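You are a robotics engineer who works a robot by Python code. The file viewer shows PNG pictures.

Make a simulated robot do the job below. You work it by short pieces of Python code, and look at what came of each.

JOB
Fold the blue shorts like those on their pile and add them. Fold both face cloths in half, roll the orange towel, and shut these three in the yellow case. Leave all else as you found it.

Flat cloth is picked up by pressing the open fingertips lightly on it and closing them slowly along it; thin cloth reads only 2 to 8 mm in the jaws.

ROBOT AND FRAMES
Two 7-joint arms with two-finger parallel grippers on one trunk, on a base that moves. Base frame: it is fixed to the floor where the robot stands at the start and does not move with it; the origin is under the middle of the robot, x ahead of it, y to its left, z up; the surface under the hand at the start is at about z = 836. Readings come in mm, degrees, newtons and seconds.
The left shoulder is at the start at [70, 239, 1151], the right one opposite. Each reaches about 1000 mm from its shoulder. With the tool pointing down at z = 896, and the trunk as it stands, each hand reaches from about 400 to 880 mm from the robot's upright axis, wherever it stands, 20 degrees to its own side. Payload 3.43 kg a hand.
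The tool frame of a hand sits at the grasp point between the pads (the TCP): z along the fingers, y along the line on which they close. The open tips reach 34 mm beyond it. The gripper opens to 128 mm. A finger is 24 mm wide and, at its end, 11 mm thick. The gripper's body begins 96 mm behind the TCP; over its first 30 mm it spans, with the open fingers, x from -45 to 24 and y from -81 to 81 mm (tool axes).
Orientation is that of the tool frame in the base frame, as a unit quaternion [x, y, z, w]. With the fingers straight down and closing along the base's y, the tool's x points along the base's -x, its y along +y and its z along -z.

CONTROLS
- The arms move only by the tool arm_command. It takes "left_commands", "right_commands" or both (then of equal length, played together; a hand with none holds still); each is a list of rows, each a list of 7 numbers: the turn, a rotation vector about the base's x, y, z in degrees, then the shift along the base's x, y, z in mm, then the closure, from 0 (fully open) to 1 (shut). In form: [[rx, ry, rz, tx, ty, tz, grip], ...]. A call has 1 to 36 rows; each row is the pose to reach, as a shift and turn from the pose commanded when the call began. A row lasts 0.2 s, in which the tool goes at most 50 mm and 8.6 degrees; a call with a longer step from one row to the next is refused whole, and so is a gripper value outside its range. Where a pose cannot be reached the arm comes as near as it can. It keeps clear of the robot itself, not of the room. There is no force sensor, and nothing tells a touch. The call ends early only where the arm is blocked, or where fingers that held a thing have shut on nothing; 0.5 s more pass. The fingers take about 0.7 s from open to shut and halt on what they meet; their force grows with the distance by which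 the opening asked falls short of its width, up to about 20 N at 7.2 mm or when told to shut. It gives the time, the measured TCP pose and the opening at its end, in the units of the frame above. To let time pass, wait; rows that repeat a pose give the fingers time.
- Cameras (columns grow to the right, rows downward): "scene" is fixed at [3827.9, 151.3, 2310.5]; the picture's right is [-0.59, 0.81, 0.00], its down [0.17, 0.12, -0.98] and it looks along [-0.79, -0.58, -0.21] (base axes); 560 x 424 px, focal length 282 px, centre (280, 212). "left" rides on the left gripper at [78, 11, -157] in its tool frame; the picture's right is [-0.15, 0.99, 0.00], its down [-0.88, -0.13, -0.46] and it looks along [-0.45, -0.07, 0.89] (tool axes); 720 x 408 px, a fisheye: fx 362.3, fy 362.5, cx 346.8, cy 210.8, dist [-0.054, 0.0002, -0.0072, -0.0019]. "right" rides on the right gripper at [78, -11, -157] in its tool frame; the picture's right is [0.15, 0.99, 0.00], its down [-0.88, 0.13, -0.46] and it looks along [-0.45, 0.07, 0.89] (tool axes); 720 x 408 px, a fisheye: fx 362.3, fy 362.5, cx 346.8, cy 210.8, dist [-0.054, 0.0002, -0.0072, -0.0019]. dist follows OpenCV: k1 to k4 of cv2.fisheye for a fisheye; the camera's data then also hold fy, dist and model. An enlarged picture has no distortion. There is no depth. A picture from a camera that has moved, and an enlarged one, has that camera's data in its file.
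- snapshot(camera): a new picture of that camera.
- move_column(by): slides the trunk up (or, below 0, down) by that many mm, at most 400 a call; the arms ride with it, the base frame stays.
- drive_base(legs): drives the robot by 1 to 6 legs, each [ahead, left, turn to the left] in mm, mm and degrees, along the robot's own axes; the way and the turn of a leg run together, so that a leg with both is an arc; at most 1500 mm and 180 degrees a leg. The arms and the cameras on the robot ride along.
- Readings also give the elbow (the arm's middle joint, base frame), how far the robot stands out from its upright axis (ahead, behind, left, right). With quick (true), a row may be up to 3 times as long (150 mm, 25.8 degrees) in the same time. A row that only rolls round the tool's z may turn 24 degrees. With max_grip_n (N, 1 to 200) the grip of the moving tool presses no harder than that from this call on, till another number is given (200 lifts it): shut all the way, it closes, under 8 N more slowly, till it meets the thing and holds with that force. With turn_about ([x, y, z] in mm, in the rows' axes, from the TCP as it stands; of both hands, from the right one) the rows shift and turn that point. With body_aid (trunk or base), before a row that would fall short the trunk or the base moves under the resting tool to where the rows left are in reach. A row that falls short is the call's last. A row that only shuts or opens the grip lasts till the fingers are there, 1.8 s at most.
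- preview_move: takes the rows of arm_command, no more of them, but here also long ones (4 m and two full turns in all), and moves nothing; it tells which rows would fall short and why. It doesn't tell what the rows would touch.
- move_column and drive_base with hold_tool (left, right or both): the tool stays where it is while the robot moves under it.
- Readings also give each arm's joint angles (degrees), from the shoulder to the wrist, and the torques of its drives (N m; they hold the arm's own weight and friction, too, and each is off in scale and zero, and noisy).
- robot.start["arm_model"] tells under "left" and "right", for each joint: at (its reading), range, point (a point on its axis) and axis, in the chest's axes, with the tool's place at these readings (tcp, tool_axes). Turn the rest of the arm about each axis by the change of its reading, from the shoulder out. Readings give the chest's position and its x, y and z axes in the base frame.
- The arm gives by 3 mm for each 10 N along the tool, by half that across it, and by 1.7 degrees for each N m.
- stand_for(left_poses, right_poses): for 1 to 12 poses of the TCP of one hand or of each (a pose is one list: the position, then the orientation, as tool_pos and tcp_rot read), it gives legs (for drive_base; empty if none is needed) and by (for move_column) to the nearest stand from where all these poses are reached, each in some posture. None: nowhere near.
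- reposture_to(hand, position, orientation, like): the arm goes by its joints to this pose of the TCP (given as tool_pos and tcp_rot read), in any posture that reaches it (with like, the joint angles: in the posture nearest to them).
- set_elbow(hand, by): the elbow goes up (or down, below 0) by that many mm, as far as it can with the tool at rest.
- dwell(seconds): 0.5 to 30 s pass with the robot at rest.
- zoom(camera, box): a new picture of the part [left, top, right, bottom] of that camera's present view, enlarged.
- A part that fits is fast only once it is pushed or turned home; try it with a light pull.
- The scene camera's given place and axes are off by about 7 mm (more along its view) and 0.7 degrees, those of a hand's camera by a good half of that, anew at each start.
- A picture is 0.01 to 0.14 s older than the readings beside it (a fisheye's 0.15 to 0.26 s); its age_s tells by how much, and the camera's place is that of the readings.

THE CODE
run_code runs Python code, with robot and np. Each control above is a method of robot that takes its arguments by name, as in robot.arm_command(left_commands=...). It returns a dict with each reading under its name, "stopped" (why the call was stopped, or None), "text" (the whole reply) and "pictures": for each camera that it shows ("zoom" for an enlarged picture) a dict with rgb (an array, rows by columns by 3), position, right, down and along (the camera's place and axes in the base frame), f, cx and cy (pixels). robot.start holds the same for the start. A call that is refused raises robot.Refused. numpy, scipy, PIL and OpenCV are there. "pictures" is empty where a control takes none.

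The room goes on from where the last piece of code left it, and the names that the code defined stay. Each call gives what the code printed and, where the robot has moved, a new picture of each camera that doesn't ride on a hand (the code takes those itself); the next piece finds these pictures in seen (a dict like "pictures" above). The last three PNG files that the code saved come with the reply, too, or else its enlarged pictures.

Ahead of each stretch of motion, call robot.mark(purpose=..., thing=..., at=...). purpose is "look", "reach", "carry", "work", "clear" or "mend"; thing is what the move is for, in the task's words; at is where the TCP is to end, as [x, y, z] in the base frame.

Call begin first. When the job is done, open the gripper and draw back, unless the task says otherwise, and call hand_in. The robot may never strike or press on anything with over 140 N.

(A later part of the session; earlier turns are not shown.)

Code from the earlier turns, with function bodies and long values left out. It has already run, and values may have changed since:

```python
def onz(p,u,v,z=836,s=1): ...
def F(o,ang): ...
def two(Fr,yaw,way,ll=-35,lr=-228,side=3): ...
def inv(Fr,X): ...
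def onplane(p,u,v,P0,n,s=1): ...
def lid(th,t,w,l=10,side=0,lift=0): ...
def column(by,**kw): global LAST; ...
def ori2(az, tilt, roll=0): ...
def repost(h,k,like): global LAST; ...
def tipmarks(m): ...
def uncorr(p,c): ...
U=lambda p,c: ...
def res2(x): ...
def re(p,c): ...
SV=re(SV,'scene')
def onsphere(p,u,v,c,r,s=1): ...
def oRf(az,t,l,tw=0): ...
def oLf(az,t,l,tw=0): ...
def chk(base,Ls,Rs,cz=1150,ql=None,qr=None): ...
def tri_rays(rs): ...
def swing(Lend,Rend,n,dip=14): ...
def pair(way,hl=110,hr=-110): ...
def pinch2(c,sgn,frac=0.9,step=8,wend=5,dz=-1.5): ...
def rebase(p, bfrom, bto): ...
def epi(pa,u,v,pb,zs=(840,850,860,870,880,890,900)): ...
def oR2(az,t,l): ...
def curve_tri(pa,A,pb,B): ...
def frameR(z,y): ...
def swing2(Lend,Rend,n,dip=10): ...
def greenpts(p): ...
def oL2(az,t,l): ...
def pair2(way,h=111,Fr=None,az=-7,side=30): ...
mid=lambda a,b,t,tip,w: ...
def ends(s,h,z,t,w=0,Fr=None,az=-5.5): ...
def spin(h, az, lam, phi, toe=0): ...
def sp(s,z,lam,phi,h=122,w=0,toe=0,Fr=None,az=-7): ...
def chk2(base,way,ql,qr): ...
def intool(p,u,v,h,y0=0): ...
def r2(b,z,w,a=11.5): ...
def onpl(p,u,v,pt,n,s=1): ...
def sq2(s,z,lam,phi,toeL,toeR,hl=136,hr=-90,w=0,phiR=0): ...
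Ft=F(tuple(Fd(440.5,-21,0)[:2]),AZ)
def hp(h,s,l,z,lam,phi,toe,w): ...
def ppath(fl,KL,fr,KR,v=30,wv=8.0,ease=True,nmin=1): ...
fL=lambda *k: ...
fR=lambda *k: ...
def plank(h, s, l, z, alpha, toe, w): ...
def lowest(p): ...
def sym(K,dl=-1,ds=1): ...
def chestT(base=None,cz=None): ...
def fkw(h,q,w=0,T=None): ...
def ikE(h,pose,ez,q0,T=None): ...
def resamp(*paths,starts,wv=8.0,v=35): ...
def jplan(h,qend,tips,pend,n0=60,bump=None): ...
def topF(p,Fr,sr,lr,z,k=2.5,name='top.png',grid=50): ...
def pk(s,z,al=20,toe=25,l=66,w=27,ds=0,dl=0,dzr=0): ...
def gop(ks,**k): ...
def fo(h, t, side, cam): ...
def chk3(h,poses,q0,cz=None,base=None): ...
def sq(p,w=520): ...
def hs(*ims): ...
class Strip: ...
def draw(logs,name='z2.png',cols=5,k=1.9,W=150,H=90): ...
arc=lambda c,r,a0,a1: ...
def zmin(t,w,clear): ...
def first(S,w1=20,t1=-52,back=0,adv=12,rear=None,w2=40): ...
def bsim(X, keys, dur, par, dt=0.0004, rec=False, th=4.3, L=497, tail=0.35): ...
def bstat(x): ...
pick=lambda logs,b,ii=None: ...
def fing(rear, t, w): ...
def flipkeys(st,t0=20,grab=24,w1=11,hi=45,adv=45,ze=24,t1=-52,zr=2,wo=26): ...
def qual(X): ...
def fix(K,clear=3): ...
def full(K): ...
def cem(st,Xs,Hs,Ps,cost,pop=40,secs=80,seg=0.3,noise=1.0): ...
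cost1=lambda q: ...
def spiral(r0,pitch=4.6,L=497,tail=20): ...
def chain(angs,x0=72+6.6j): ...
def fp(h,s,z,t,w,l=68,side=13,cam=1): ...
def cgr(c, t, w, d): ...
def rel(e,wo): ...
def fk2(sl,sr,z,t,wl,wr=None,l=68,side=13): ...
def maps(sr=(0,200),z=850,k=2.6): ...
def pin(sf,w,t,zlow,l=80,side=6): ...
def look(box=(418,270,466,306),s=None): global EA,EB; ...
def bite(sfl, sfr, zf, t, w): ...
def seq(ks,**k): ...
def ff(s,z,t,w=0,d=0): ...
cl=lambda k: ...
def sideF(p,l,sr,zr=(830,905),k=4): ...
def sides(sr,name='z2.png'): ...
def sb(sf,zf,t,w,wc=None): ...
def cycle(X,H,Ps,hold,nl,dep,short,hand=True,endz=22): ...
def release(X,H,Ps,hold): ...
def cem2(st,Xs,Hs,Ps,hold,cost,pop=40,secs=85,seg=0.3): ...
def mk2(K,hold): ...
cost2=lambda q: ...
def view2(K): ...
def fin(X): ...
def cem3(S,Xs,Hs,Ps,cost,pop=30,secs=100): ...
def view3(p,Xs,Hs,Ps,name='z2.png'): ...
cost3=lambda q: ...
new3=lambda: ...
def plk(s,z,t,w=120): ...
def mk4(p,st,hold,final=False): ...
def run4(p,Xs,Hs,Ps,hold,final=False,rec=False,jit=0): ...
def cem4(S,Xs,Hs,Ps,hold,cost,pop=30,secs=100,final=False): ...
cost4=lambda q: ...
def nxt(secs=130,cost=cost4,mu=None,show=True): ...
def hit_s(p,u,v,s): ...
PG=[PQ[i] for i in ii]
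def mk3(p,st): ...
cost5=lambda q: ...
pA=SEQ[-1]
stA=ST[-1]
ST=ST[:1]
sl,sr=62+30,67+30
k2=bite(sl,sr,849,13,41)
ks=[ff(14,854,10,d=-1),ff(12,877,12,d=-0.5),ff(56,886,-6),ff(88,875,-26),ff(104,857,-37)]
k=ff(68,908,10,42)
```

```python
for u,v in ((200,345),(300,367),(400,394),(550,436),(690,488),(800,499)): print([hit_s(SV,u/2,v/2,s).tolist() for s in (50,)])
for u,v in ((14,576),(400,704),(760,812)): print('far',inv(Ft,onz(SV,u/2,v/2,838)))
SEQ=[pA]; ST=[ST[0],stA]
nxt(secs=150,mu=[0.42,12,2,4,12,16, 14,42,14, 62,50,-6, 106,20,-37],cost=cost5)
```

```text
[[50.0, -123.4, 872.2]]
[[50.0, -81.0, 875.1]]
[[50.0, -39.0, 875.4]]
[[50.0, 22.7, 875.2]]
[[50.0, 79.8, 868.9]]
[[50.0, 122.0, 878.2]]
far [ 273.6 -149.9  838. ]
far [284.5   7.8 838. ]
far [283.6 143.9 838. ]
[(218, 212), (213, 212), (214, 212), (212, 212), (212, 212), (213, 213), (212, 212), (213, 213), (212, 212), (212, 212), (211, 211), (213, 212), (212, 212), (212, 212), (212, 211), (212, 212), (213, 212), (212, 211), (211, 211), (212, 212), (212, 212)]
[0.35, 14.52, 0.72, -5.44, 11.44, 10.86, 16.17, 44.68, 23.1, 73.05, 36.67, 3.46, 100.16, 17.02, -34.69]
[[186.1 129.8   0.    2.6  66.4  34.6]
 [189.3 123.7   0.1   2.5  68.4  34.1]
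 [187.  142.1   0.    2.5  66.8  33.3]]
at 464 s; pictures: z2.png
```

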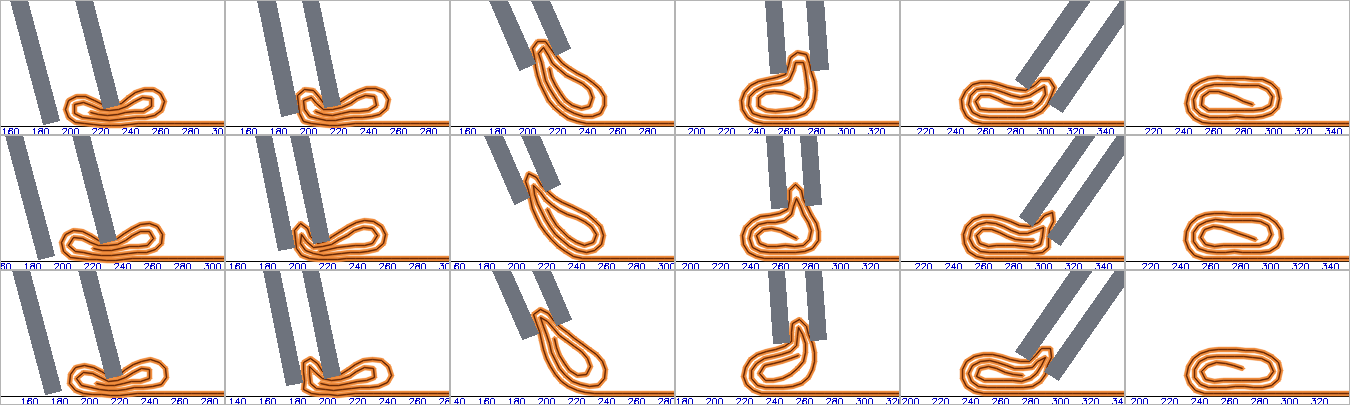

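```python
def take(s0l,s0r,zf,t,dep=30,w=41):
    sl,sr=s0l+dep,s0r+dep; k2=bite(sl,sr,zf,t,w)
    robot.mark(purpose='reach',thing='orange towel',at=k2[0].p.round().tolist())
    gop([bite(sl-1,sr-1,zf+32,t-2,w+4),k2],v=20)
    seq([bite(sl,sr,zf,t+1,w-6),bite(sl-1,sr-1,zf,t+1,w-12),bite(sl-2,sr-2,zf+0.5,t,w-17),bite(sl-3,sr-3,zf+1.5,t-2,w-21),cl(bite(sl-3,sr-3,zf+2.5,t-3,w-25))],max_grip_n=10)
take(37,39,851.5,15,dep=31,w=42)
look(s=70)
```

```text
t 465.1 stopped None base [73.4, -10.2, -6.9]
  left tip [558.5 -18.  848.8] err [-0.3 -0.3  0.8] 0.2 w 41.9 q [98, 21, -127, 129, 52, -59, 35] elb [591.0, 294.0, 1290.0]
  right tip [ 554.1 -162.1  848.6] err [-0.5 -0.4  0.7] 0.2 w 42.2 q [81, 36, -106, 129, 55, -70, 4] elb [442.0, -527.0, 1187.0]
t 467.0 stopped None base [73.4, -10.2, -6.9]
  left tip [567.4 -18.3 854.7] err [-0.  -0.   0.5] 0.4 w 17.0 q [100, 22, -127, 126, 60, -54, 29] elb [588.0, 300.0, 1303.0]
  right tip [ 562.7 -162.3  854.6] err [-0.9 -0.3  0.5] 0.1 w 14.7 q [83, 36, -105, 126, 61, -69, 1] elb [445.0, -525.0, 1196.0]
at 467 s; pictures: scene, z3.png, z1.png, z2.png
```

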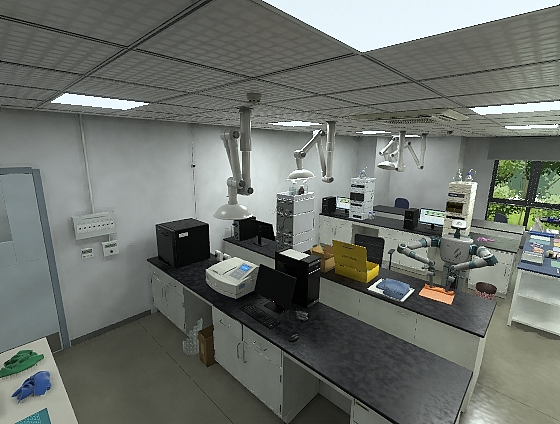

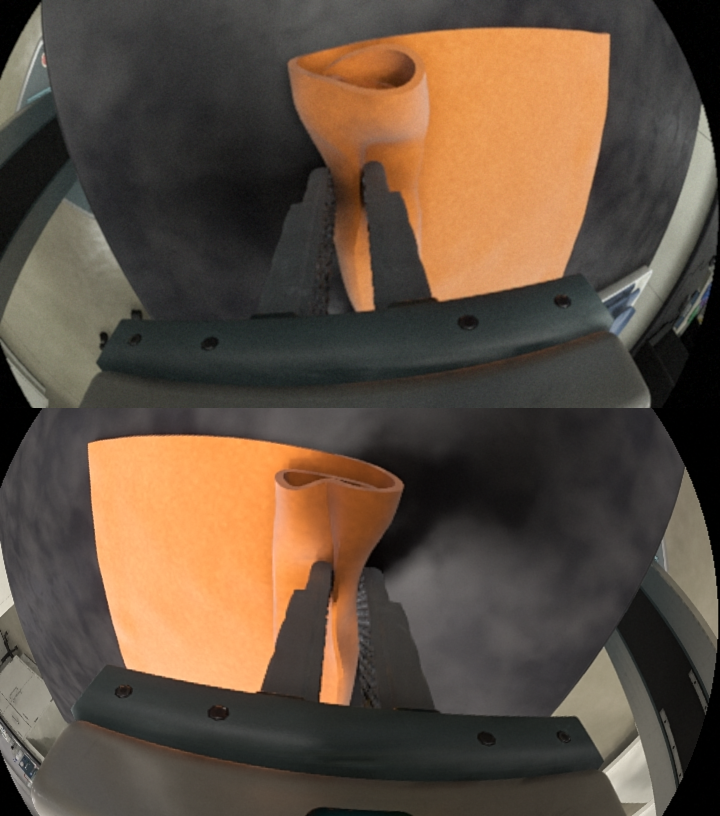

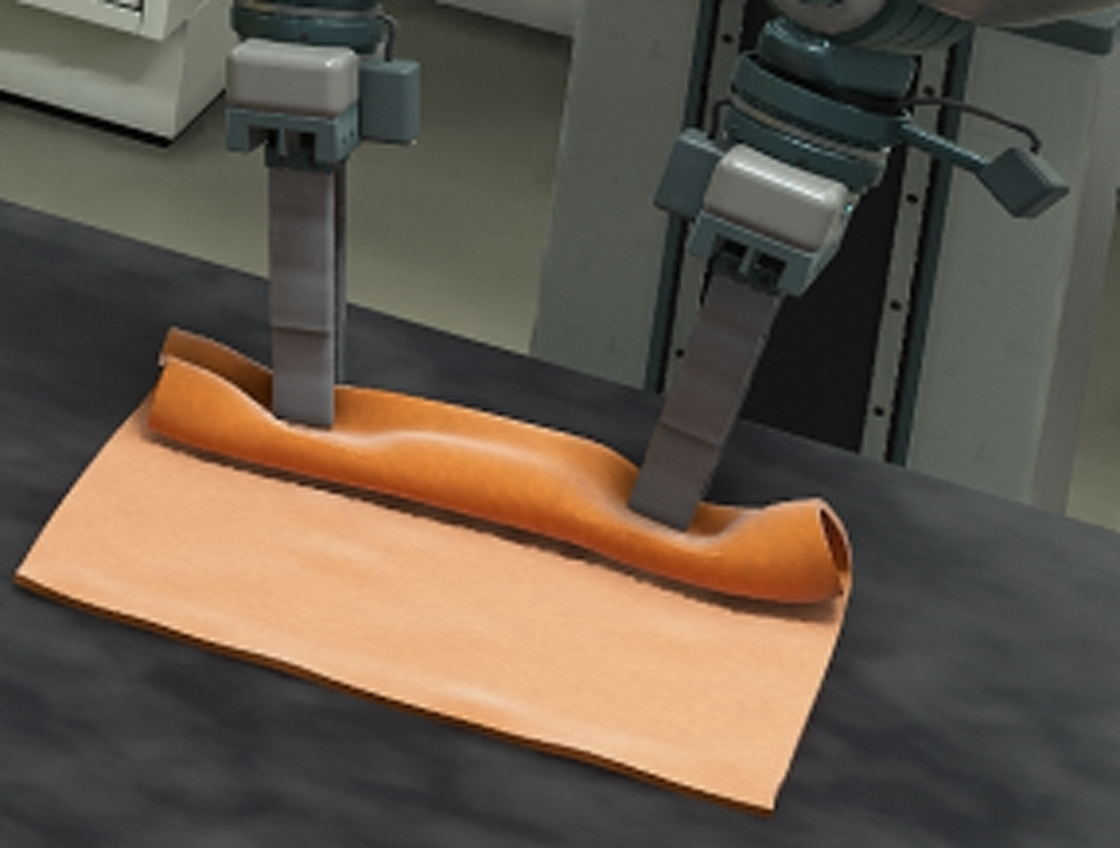

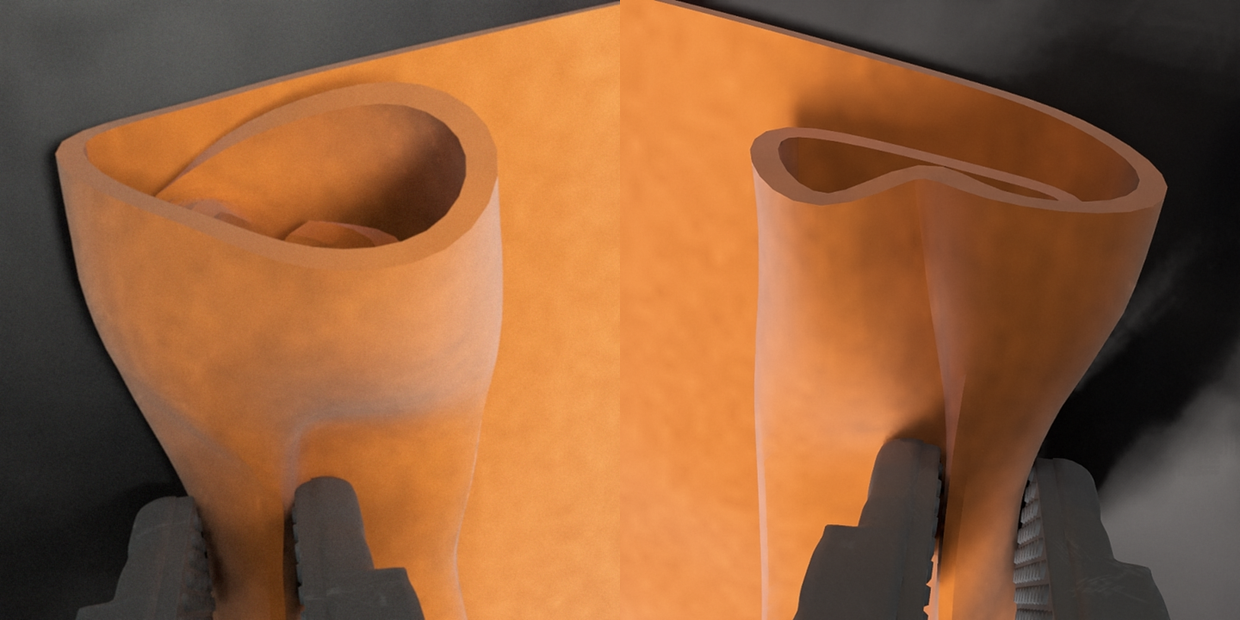

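```python
ks=[ff(10,856,12,d=-0.5),ff(9,879,14),ff(54,888,-5),ff(88,877,-26),ff(107,861,-39)]
robot.mark(purpose='work',thing='orange towel',at=ks[-1][0].p.round().tolist())
gop(ks[:1],v=22); gop(ks[1:],v=19,wv=7)
look(s=85); maps((0,180),z=856)
```

```text
t 468.8 stopped None base [73.4, -10.2, -6.9]
  left tip [521.  -16.3 856.4] err [ 0.5 -0.1  0.4] 0.2 w 12.2 q [98, 20, -126, 134, 54, -60, 38] elb [591.0, 292.0, 1290.0]
  right tip [ 514.8 -160.5  856.1] err [-0.6 -0.6  0.1] 0.1 w 14.1 q [82, 37, -106, 134, 57, -72, 8] elb [440.1, -530.0, 1190.0]
t 471.6 stopped None base [73.4, -10.2, -6.9]
  left tip [617.7 -20.2 861.2] err [-0.1 -0.1  0.1] 0.2 w 10.2 q [87, 17, -115, 69, 134, -82, -42] elb [596.0, 261.0, 1211.0]
  right tip [ 611.7 -163.6  860.3] err [-0.1  0.4 -0.7] 0.1 w 14.7 q [80, 17, -100, 64, 120, -96, -46] elb [509.0, -401.0, 1168.0]
at 472 s; pictures: scene, z1.png, z2.png, top.png
```

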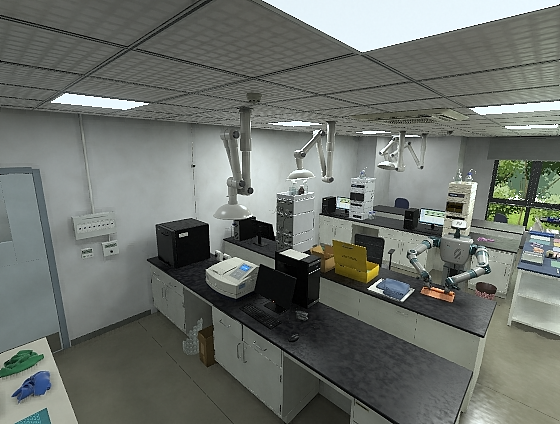

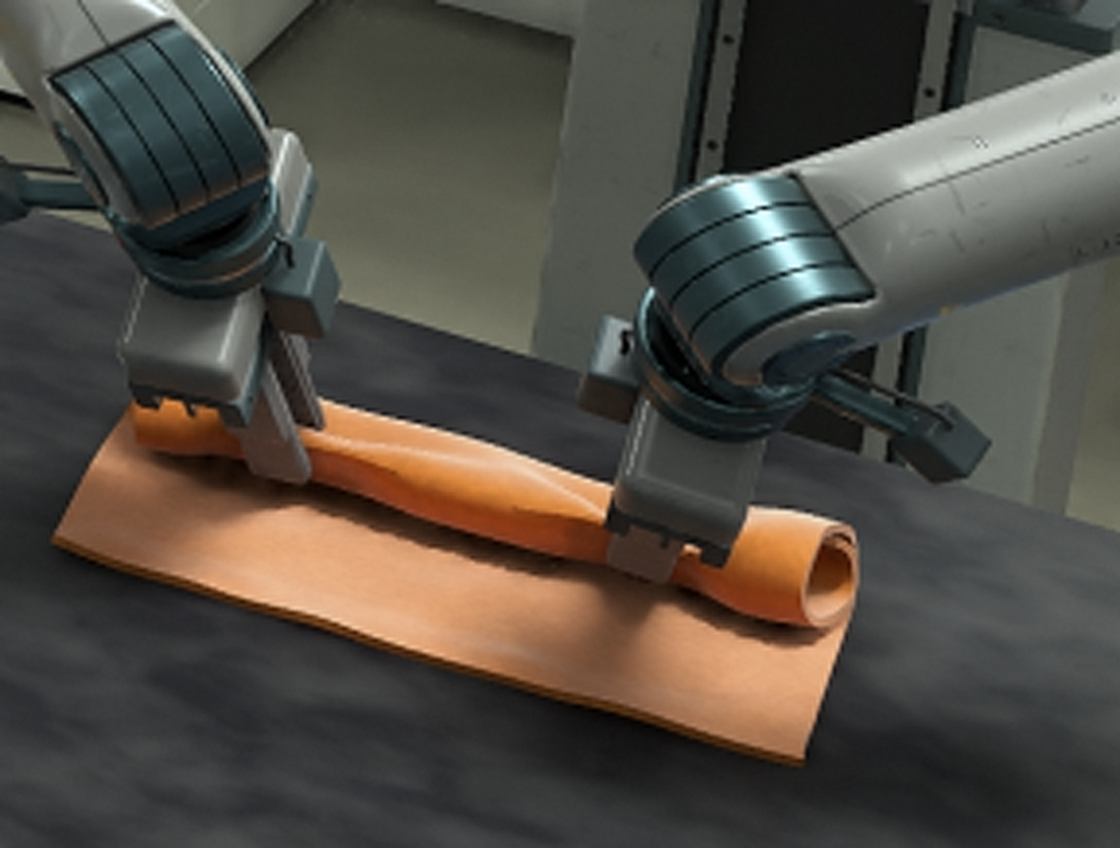

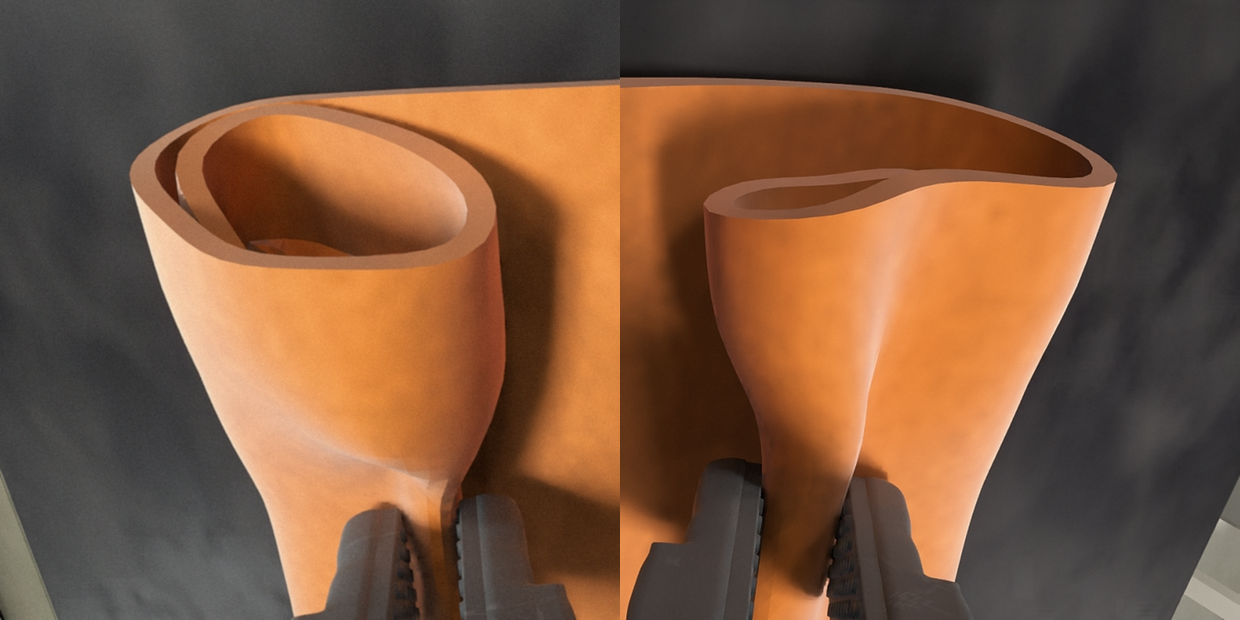

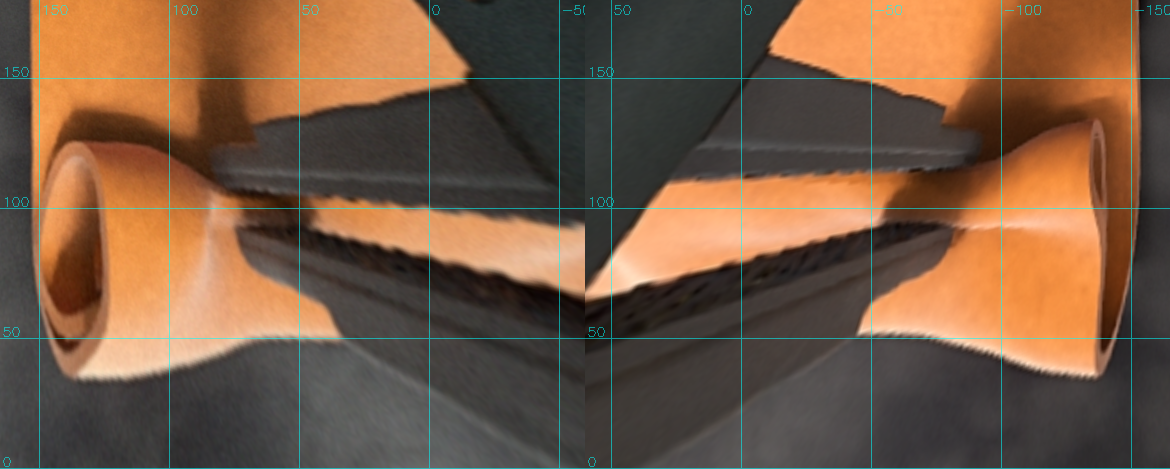

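```python
k=ff(66,912,12,44)
robot.mark(purpose='reach',thing='orange towel',at=k[0].p.round().tolist())
seq([ff(103,866,-39,26),ff(104,869,-39,32)],max_grip_n=200)
gop([ff(125,885,-37,35),ff(122,911,-22,40),k],v=30,wv=8)
look(s=85); maps((0,260),z=856,k=2.3)
```

```text
t 473.2 stopped None base [73.4, -10.2, -6.9]
  left tip [614.9 -20.  868.2] err [ 0.1  0.  -0.9] 0.2 w 32.3 q [87, 17, -114, 71, 134, -82, -41] elb [596.0, 264.0, 1216.0]
  right tip [ 608.8 -163.7  868.4] err [-0.   0.2 -0.6] 0.2 w 31.7 q [80, 18, -100, 66, 120, -96, -45] elb [508.0, -406.0, 1172.0]
t 475.7 stopped None base [73.4, -10.2, -6.9]
  left tip [576.6 -19.4 912. ] err [-0.2 -0.8 -0. ] 0.3 w 43.5 q [107, 23, -124, 128, 69, -54, 24] elb [577.0, 310.0, 1351.0]
  right tip [ 570.4 -162.5  911.2] err [-0.5 -0.3 -0.8] 0.1 w 42.9 q [91, 36, -105, 127, 69, -68, 0] elb [448.0, -526.0, 1250.0]
at 476 s; pictures: scene, z1.png, z2.png, top.png
```

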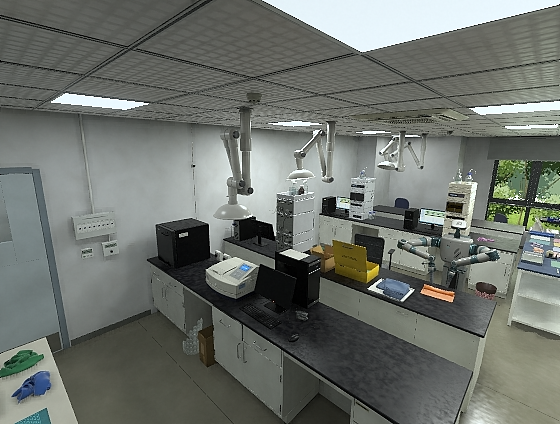

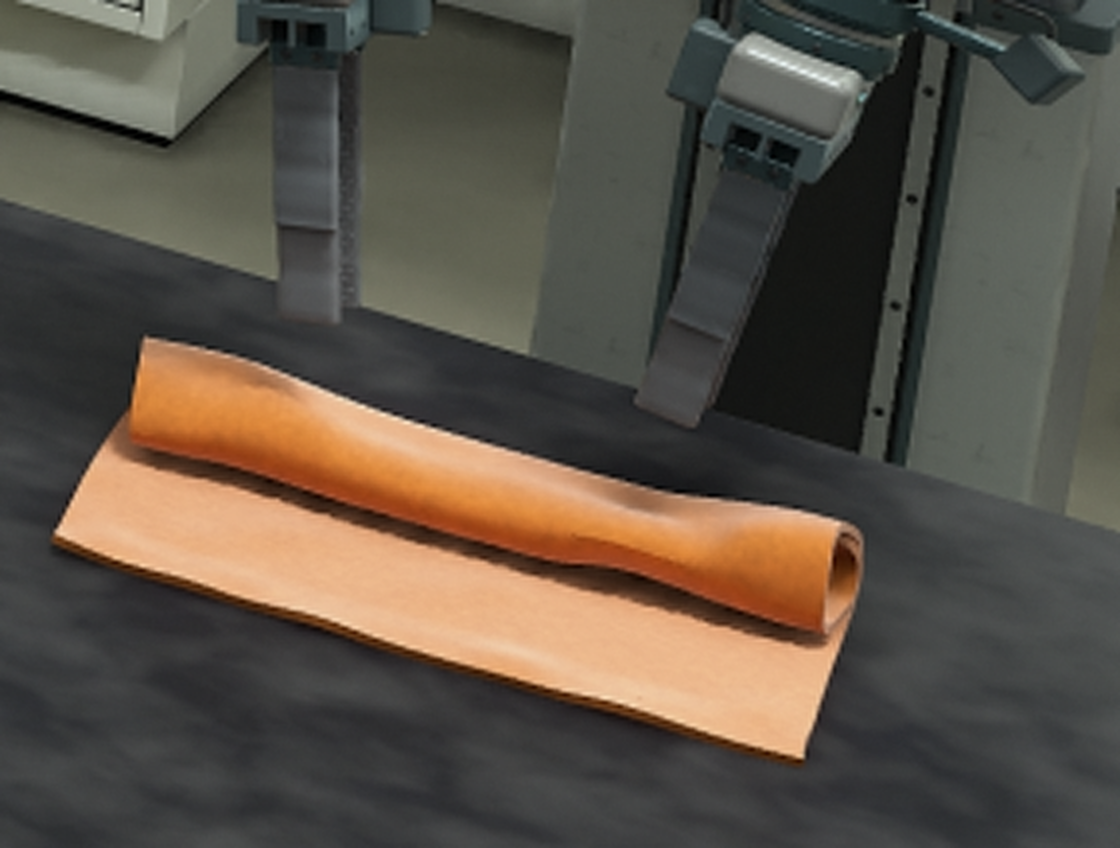

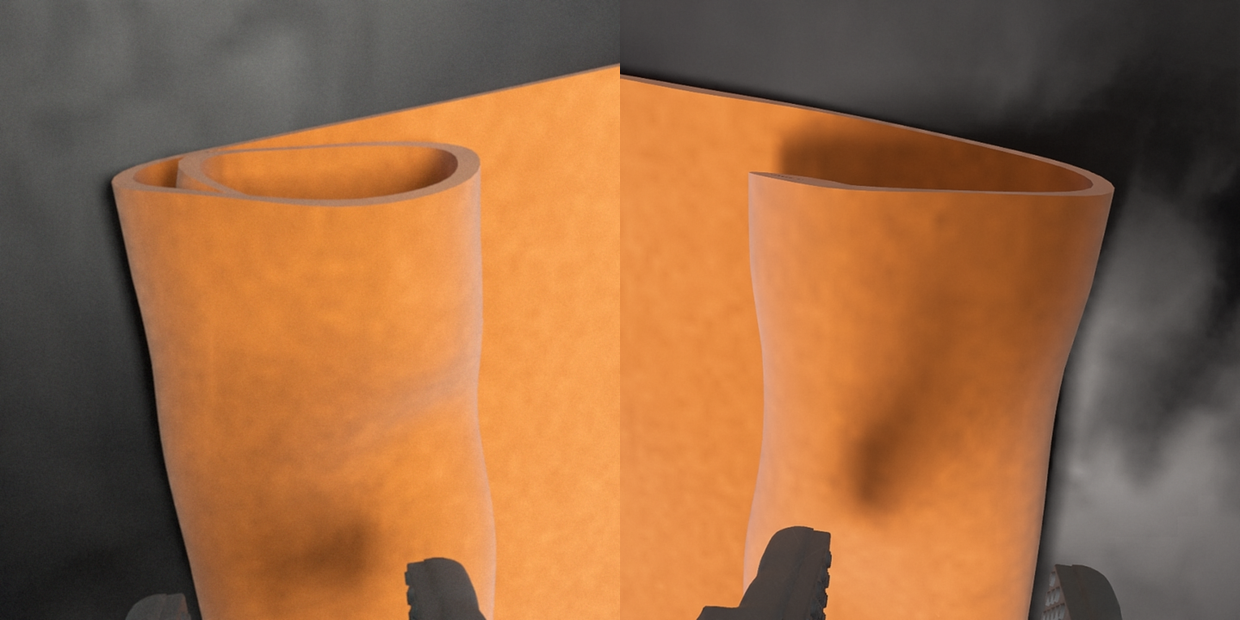

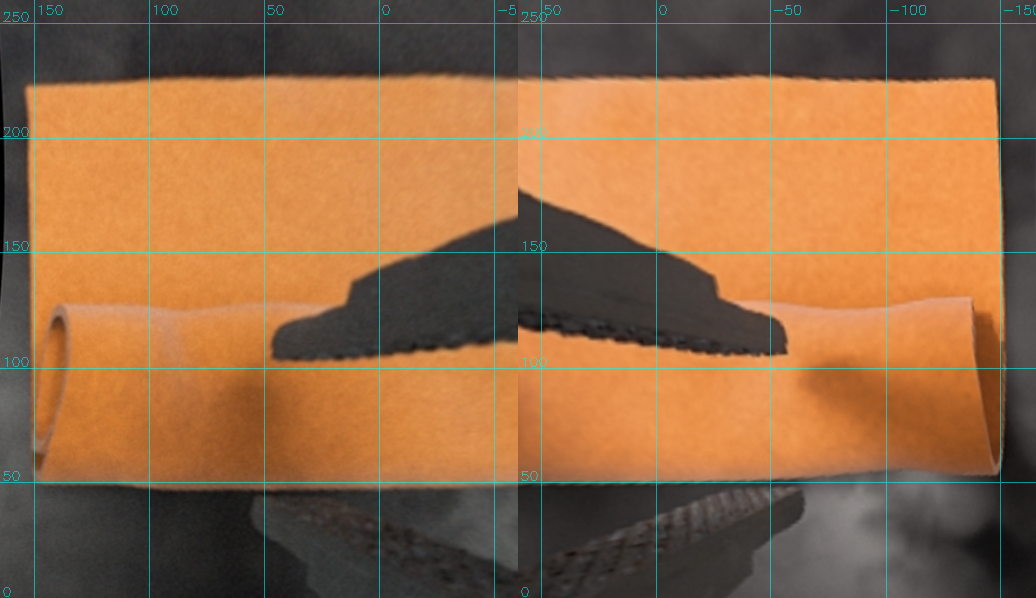

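```python
for u,v in ((200,345),(300,380),(400,416),(550,459),(690,494),(800,512)): print([hit_s(SV,u/2,v/2,s).tolist() for s in (62,)],end=' ')
pr=np.array([0.47,15,1.5,7,12,18, 19,43,14, 70,50,-10, 128,23,-39.])
Xr,Hr=view3(pr,*stA,PG,name='z1.png'); SEQ=[pA,pr]; ST=[ST[0],stA,(Xr,Hr)]
cost6=lambda q: q[:,0]+0.12*q[:,1]+12*np.maximum(q[:,2]-0.3,0)+20*q[:,6]
nxt(secs=170,mu=[0.42,14,2,2,12,16, 14,46,16, 66,46,-6, 104,20,-37],cost=cost6)
```

```text
[[62.0, -121.6, 877.5]] [[62.0, -78.6, 874.0]] [[62.0, -36.2, 870.0]] [[62.0, 25.4, 869.5]] [[62.0, 81.3, 871.4]] [[62.0, 123.7, 877.4]] [0.47, 15.0, 1.5, 7.0, 12.0, 18.0, 19.0, 43.0, 14.0, 70.0, 50.0, -10.0, 128.0, 23.0, -39.0]
[[199.2 118.6   0.    2.5  74.   35.8]
 [208.5  96.2   0.    2.6  81.7  34.9]
 [205.2 121.7   0.    2.5  79.3  33.8]]
[(204, 204), (205, 203), (204, 203), (204, 202), (203, 203), (202, 202), (201, 201), (201, 201), (210, 202), (201, 201), (206, 201), (201, 201), (201, 201), (205, 201), (201, 201), (202, 201), (201, 201), (201, 201), (201, 200)]
[0.67, 13.76, -1.87, -4.91, 1.91, 9.37, 28.15, 45.16, -6.37, 53.6, 25.08, -6.66, 94.92, 15.19, -26.07]
[[188.8  78.2   0.    3.   69.   39.9]
 [194.2  56.6   0.    3.   74.2  39. ]
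 [190.9  84.4   0.    3.   70.9  38.5]]
at 476 s; pictures: z1.png, z2.png
```

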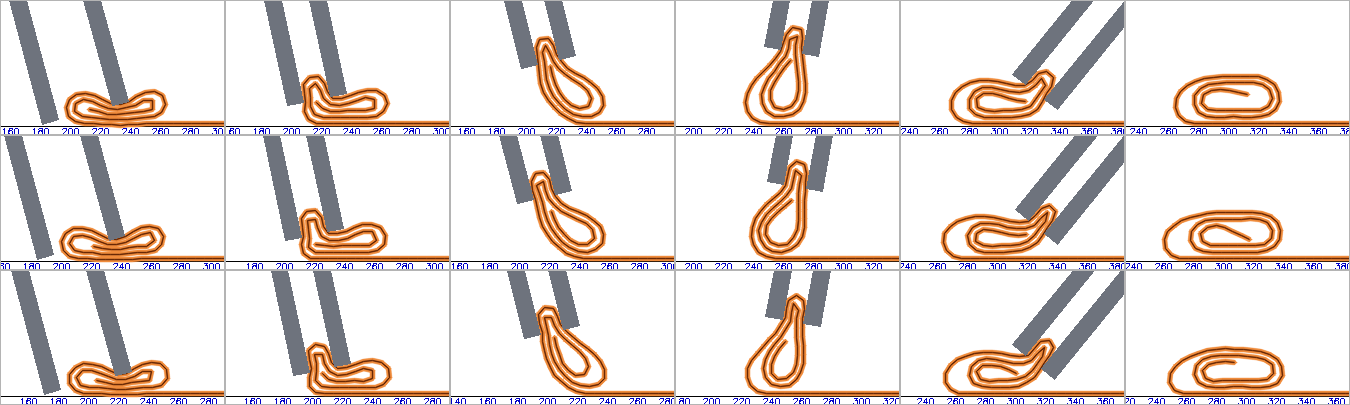

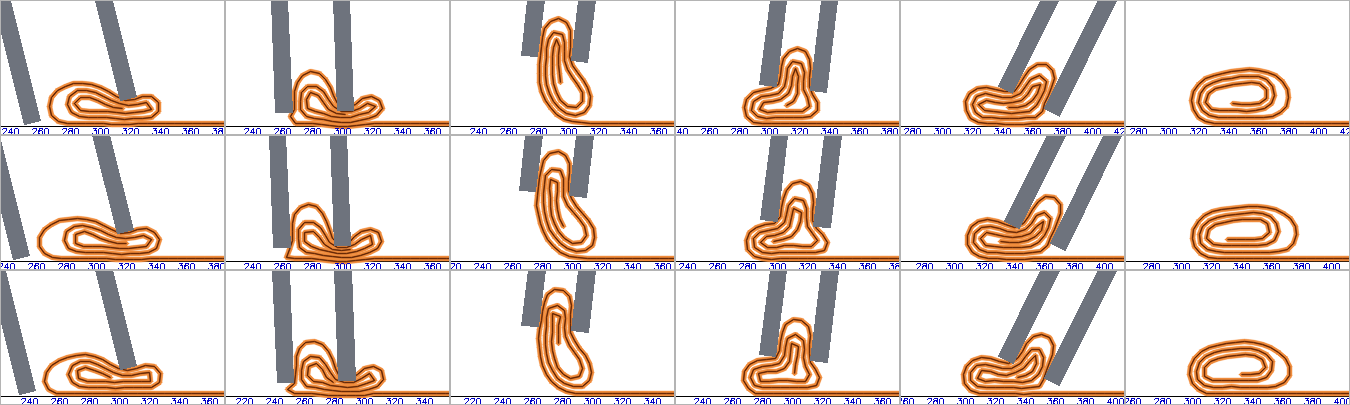

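```python
pv=np.array([0.57,14,1.5,3,8,18, 26,44,0, 57,29,-10, 98,20,-30.])
Xr2,Hr2=view3(pv,Xr,Hr,PG,name='z4.png')
sl,sr=47+45,52+44; k2=bite(sl,sr,854,14.5,55)
robot.mark(purpose='reach',thing='orange towel',at=k2[0].p.round().tolist())
gop([bite(sl-1,sr-1,886,13,58),k2],v=20)
seq([bite(sl-1,sr-1,854,15,48),bite(sl-2,sr-2,854,16,41),bite(sl-4,sr-4,854,15,34),bite(sl-6,sr-6,854.5,12,28),bite(sl-7,sr-7,855,9,24),cl(bite(sl-8,sr-8,855.5,8,22))],max_grip_n=8)
look(s=85)
```

```text
[0.57, 14.0, 1.5, 3.0, 8.0, 18.0, 26.0, 44.0, 0.0, 57.0, 29.0, -10.0, 98.0, 20.0, -30.0]
[[190.4  72.    0.    3.   71.2  38.9]
 [198.5  46.2   0.    3.   77.2  38.8]
 [194.7  76.7   0.    3.   73.8  38.5]]
t 477.1 stopped None base [73.4, -10.2, -6.9]
  left tip [575.5 -18.7 849.6] err [-0.7 -0.1  0.6] 0.2 w 55.7 q [98, 22, -126, 126, 55, -57, 31] elb [590.0, 301.0, 1291.0]
  right tip [ 573.6 -162.4  850.1] err [-0.7 -0.1  1.1] 0.3 w 55.0 q [84, 35, -108, 125, 58, -66, 2] elb [448.0, -523.0, 1204.0]
t 479.0 stopped None base [73.4, -10.2, -6.9]
  left tip [583.6 -19.3 856.5] err [-0.3 -0.4  0.6] 0.3 w 24.6 q [101, 22, -126, 121, 69, -51, 20] elb [586.0, 306.0, 1308.0]
  right tip [ 581.7 -163.   856.3] err [-0.3 -0.2  0.5] 0.3 w 25.6 q [87, 34, -108, 120, 70, -64, -5] elb [455.0, -515.0, 1221.0]
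at 479 s; pictures: scene, z3.png, z1.png, z2.png
```

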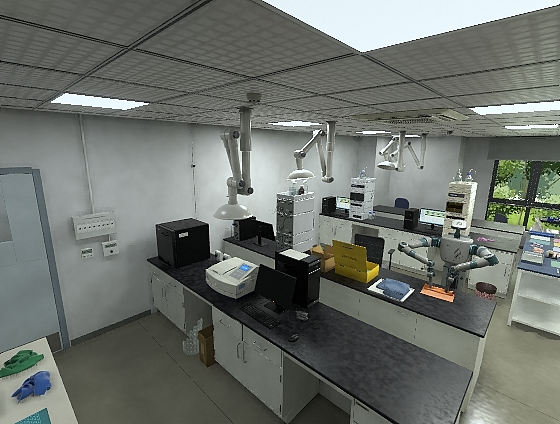

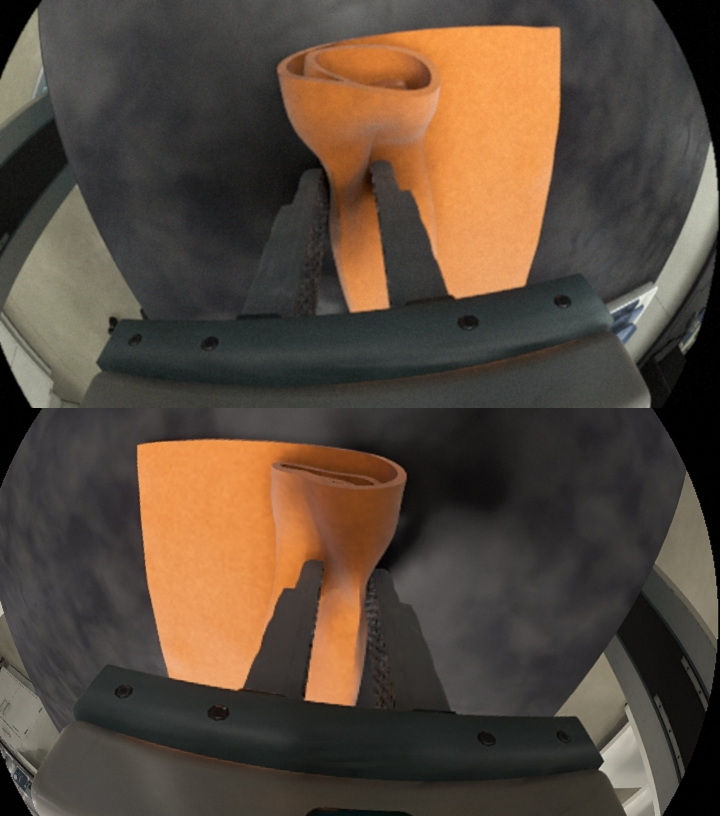

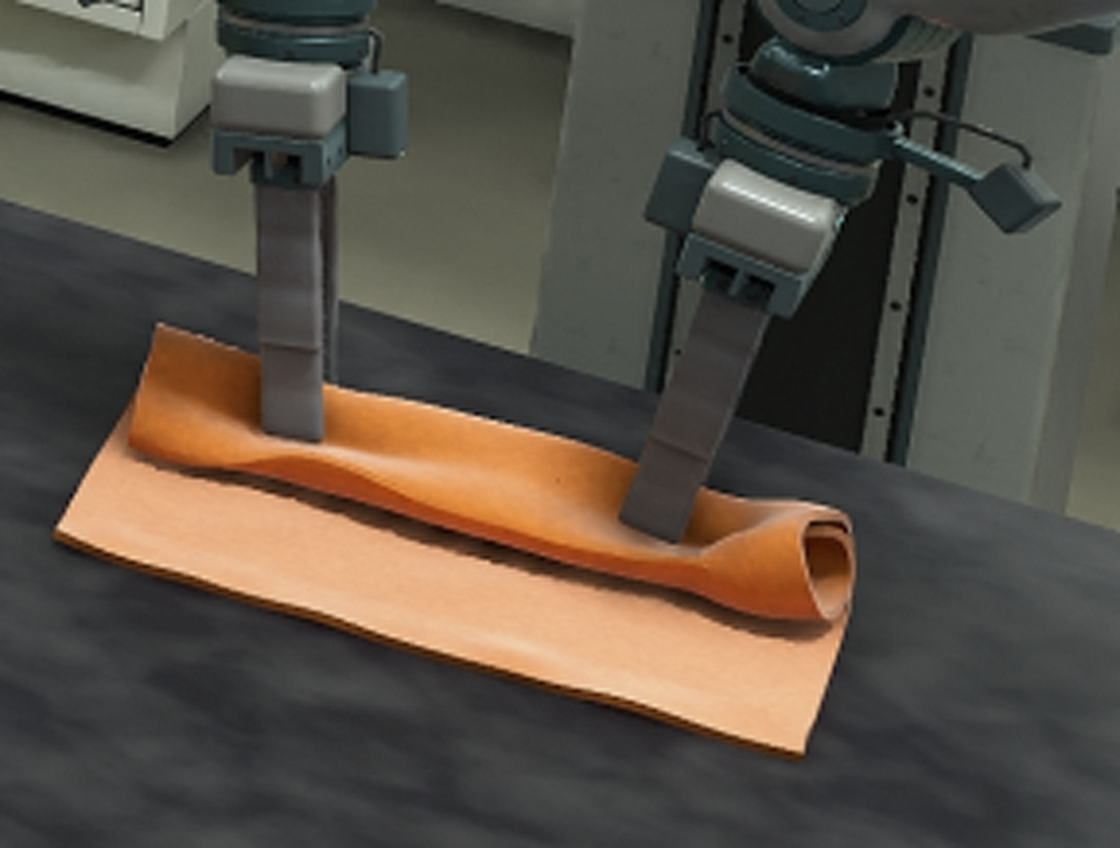

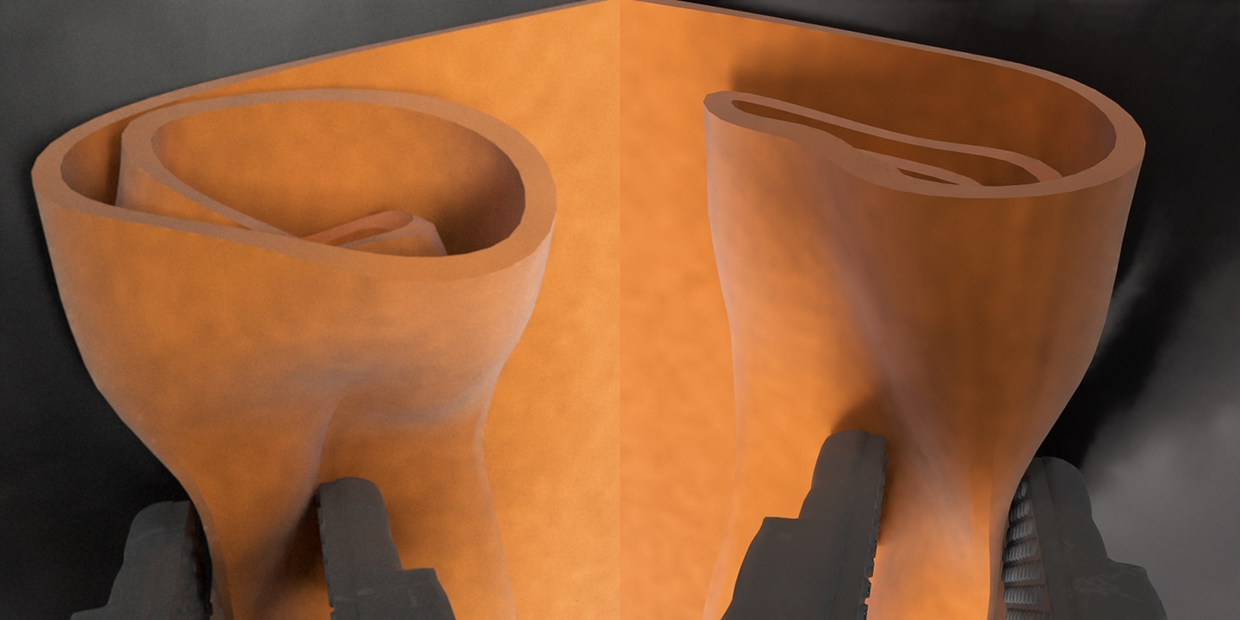

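```python
ks=[ff(75,880,1,d=-1),ff(105,866,-10),ff(145,857,-29)]
robot.mark(purpose='work',thing='orange towel',at=ks[-1][0].p.round().tolist())
gop(ks,v=17,wv=7)
look(s=125); maps((40,260),z=856,k=2.3)
```

```text
t 481.6 stopped None base [73.3, -10.2, -6.9]
  left tip [654.3 -23.  860.8] err [-1.  -1.   3.4] 1.2 w 13.4 q [88, 18, -113, 70, 127, -78, -41] elb [596.0, 266.0, 1222.0]
  right tip [ 649.5 -164.6  860.7] err [-0.1  1.   3.6] 0.3 w 15.7 q [83, 17, -103, 65, 116, -89, -47] elb [512.0, -404.0, 1190.0]
at 482 s; pictures: scene, z1.png, z2.png, top.png
```

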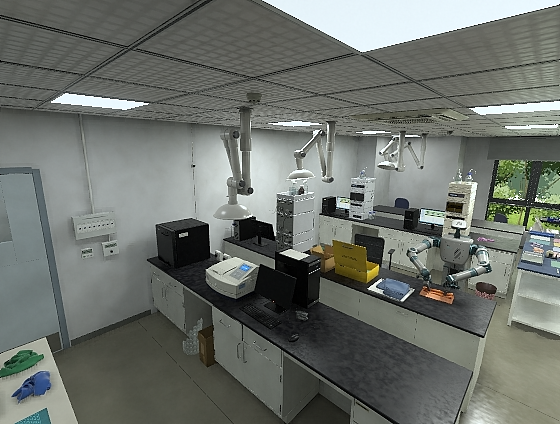

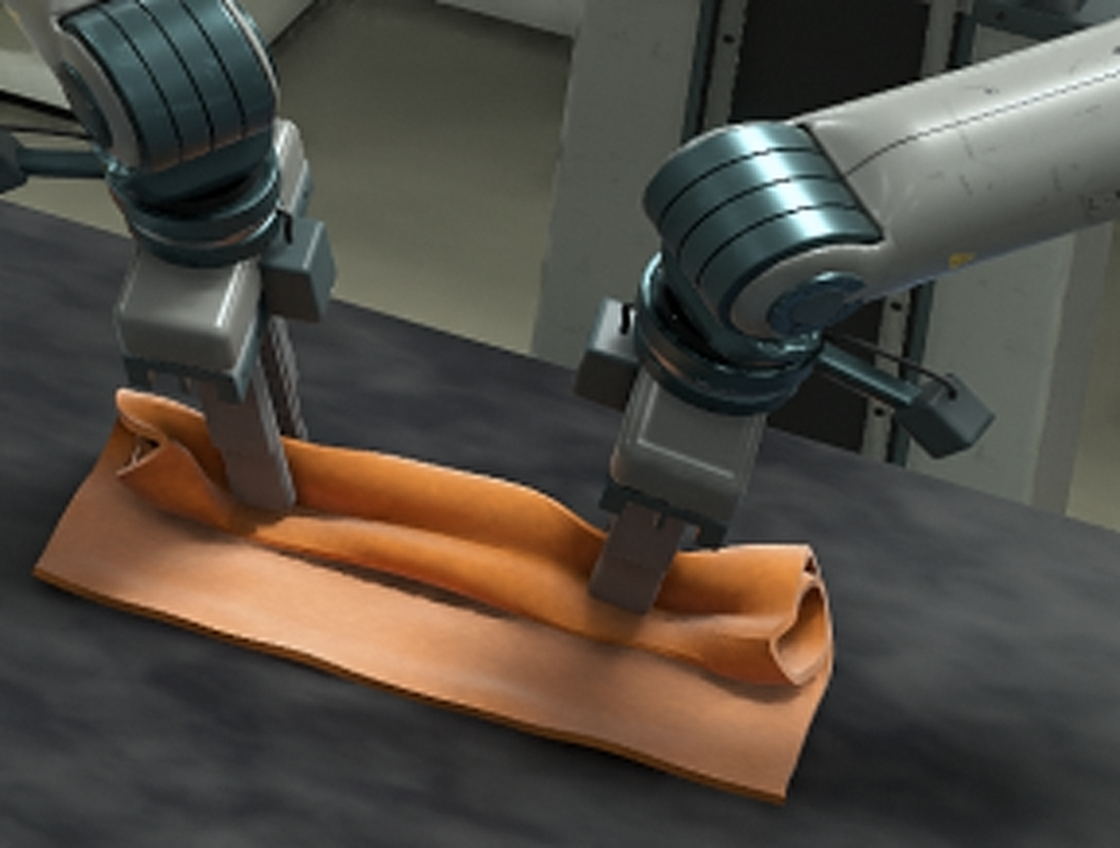

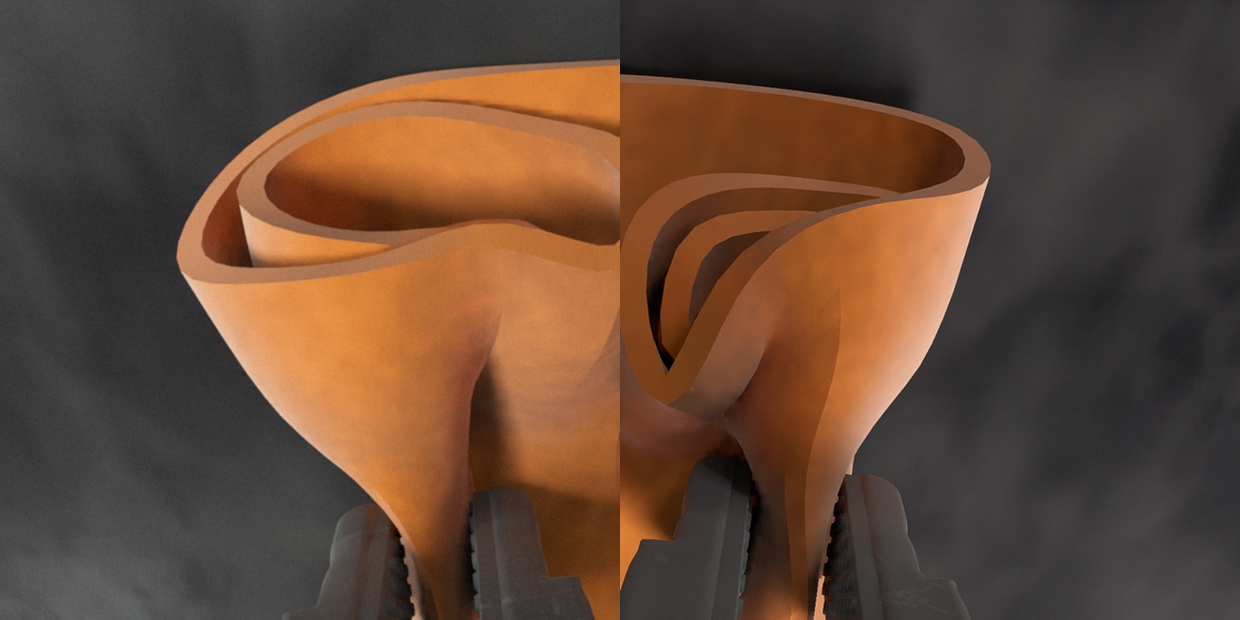

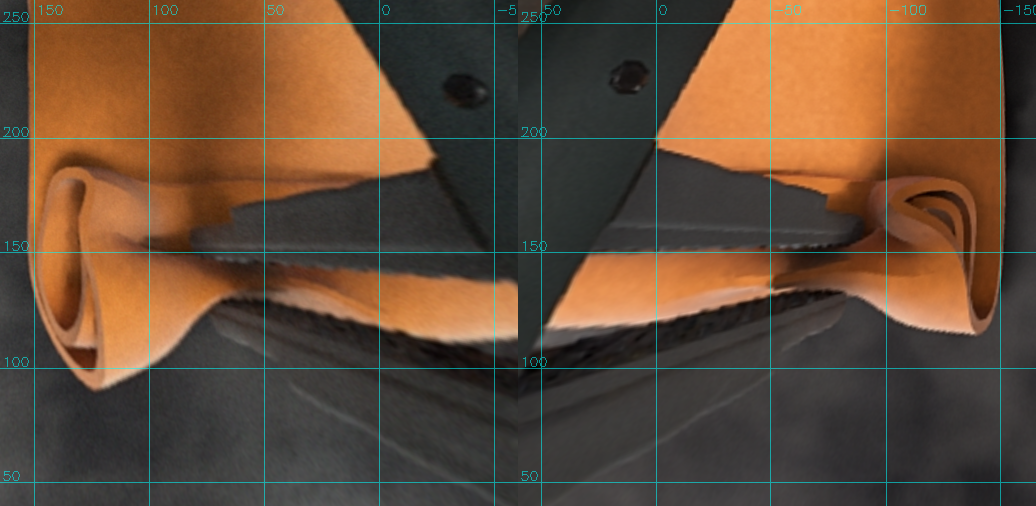

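```python
fe=[inv(Ft,onz(SV,u/2,v/2,838)) for u,v in ((36,574),(400,697),(785,801))]; print(fe)
far=np.mean([f[0] for f in fe])+5; s0n=far-189; print(far,s0n)
ks=[ff(s0n+50,878,-20),ff(s0n+62,888,-18),ff(s0n+90,879,-28),ff(s0n+102,861,-36)]
robot.mark(purpose='mend',thing='orange towel',at=ks[-1][0].p.round().tolist())
gop(ks,v=16,wv=7)
look(s=160); maps((60,300),z=856,k=2.3)
```

```text
[array([ 265.2, -142.7,  838. ]), array([277.8,   6.7, 838. ]), array([266.6, 150.8, 838. ])]
274.8666666666667 85.86666666666667
t 483.7 stopped None base [73.3, -10.2, -6.9]
  left tip [699.  -23.9 862.9] err [ 0.6 -0.1  1.6] 0.8 w 13.4 q [84, 9, -111, 45, 132, -93, -52] elb [595.0, 203.0, 1189.0]
  right tip [ 693.5 -167.1  861.7] err [0.9 0.4 0.7] 0.1 w 15.7 q [80, 5, -101, 34, 118, -103, -62] elb [531.0, -312.0, 1166.0]
at 484 s; pictures: scene, z1.png, z2.png, top.png
```

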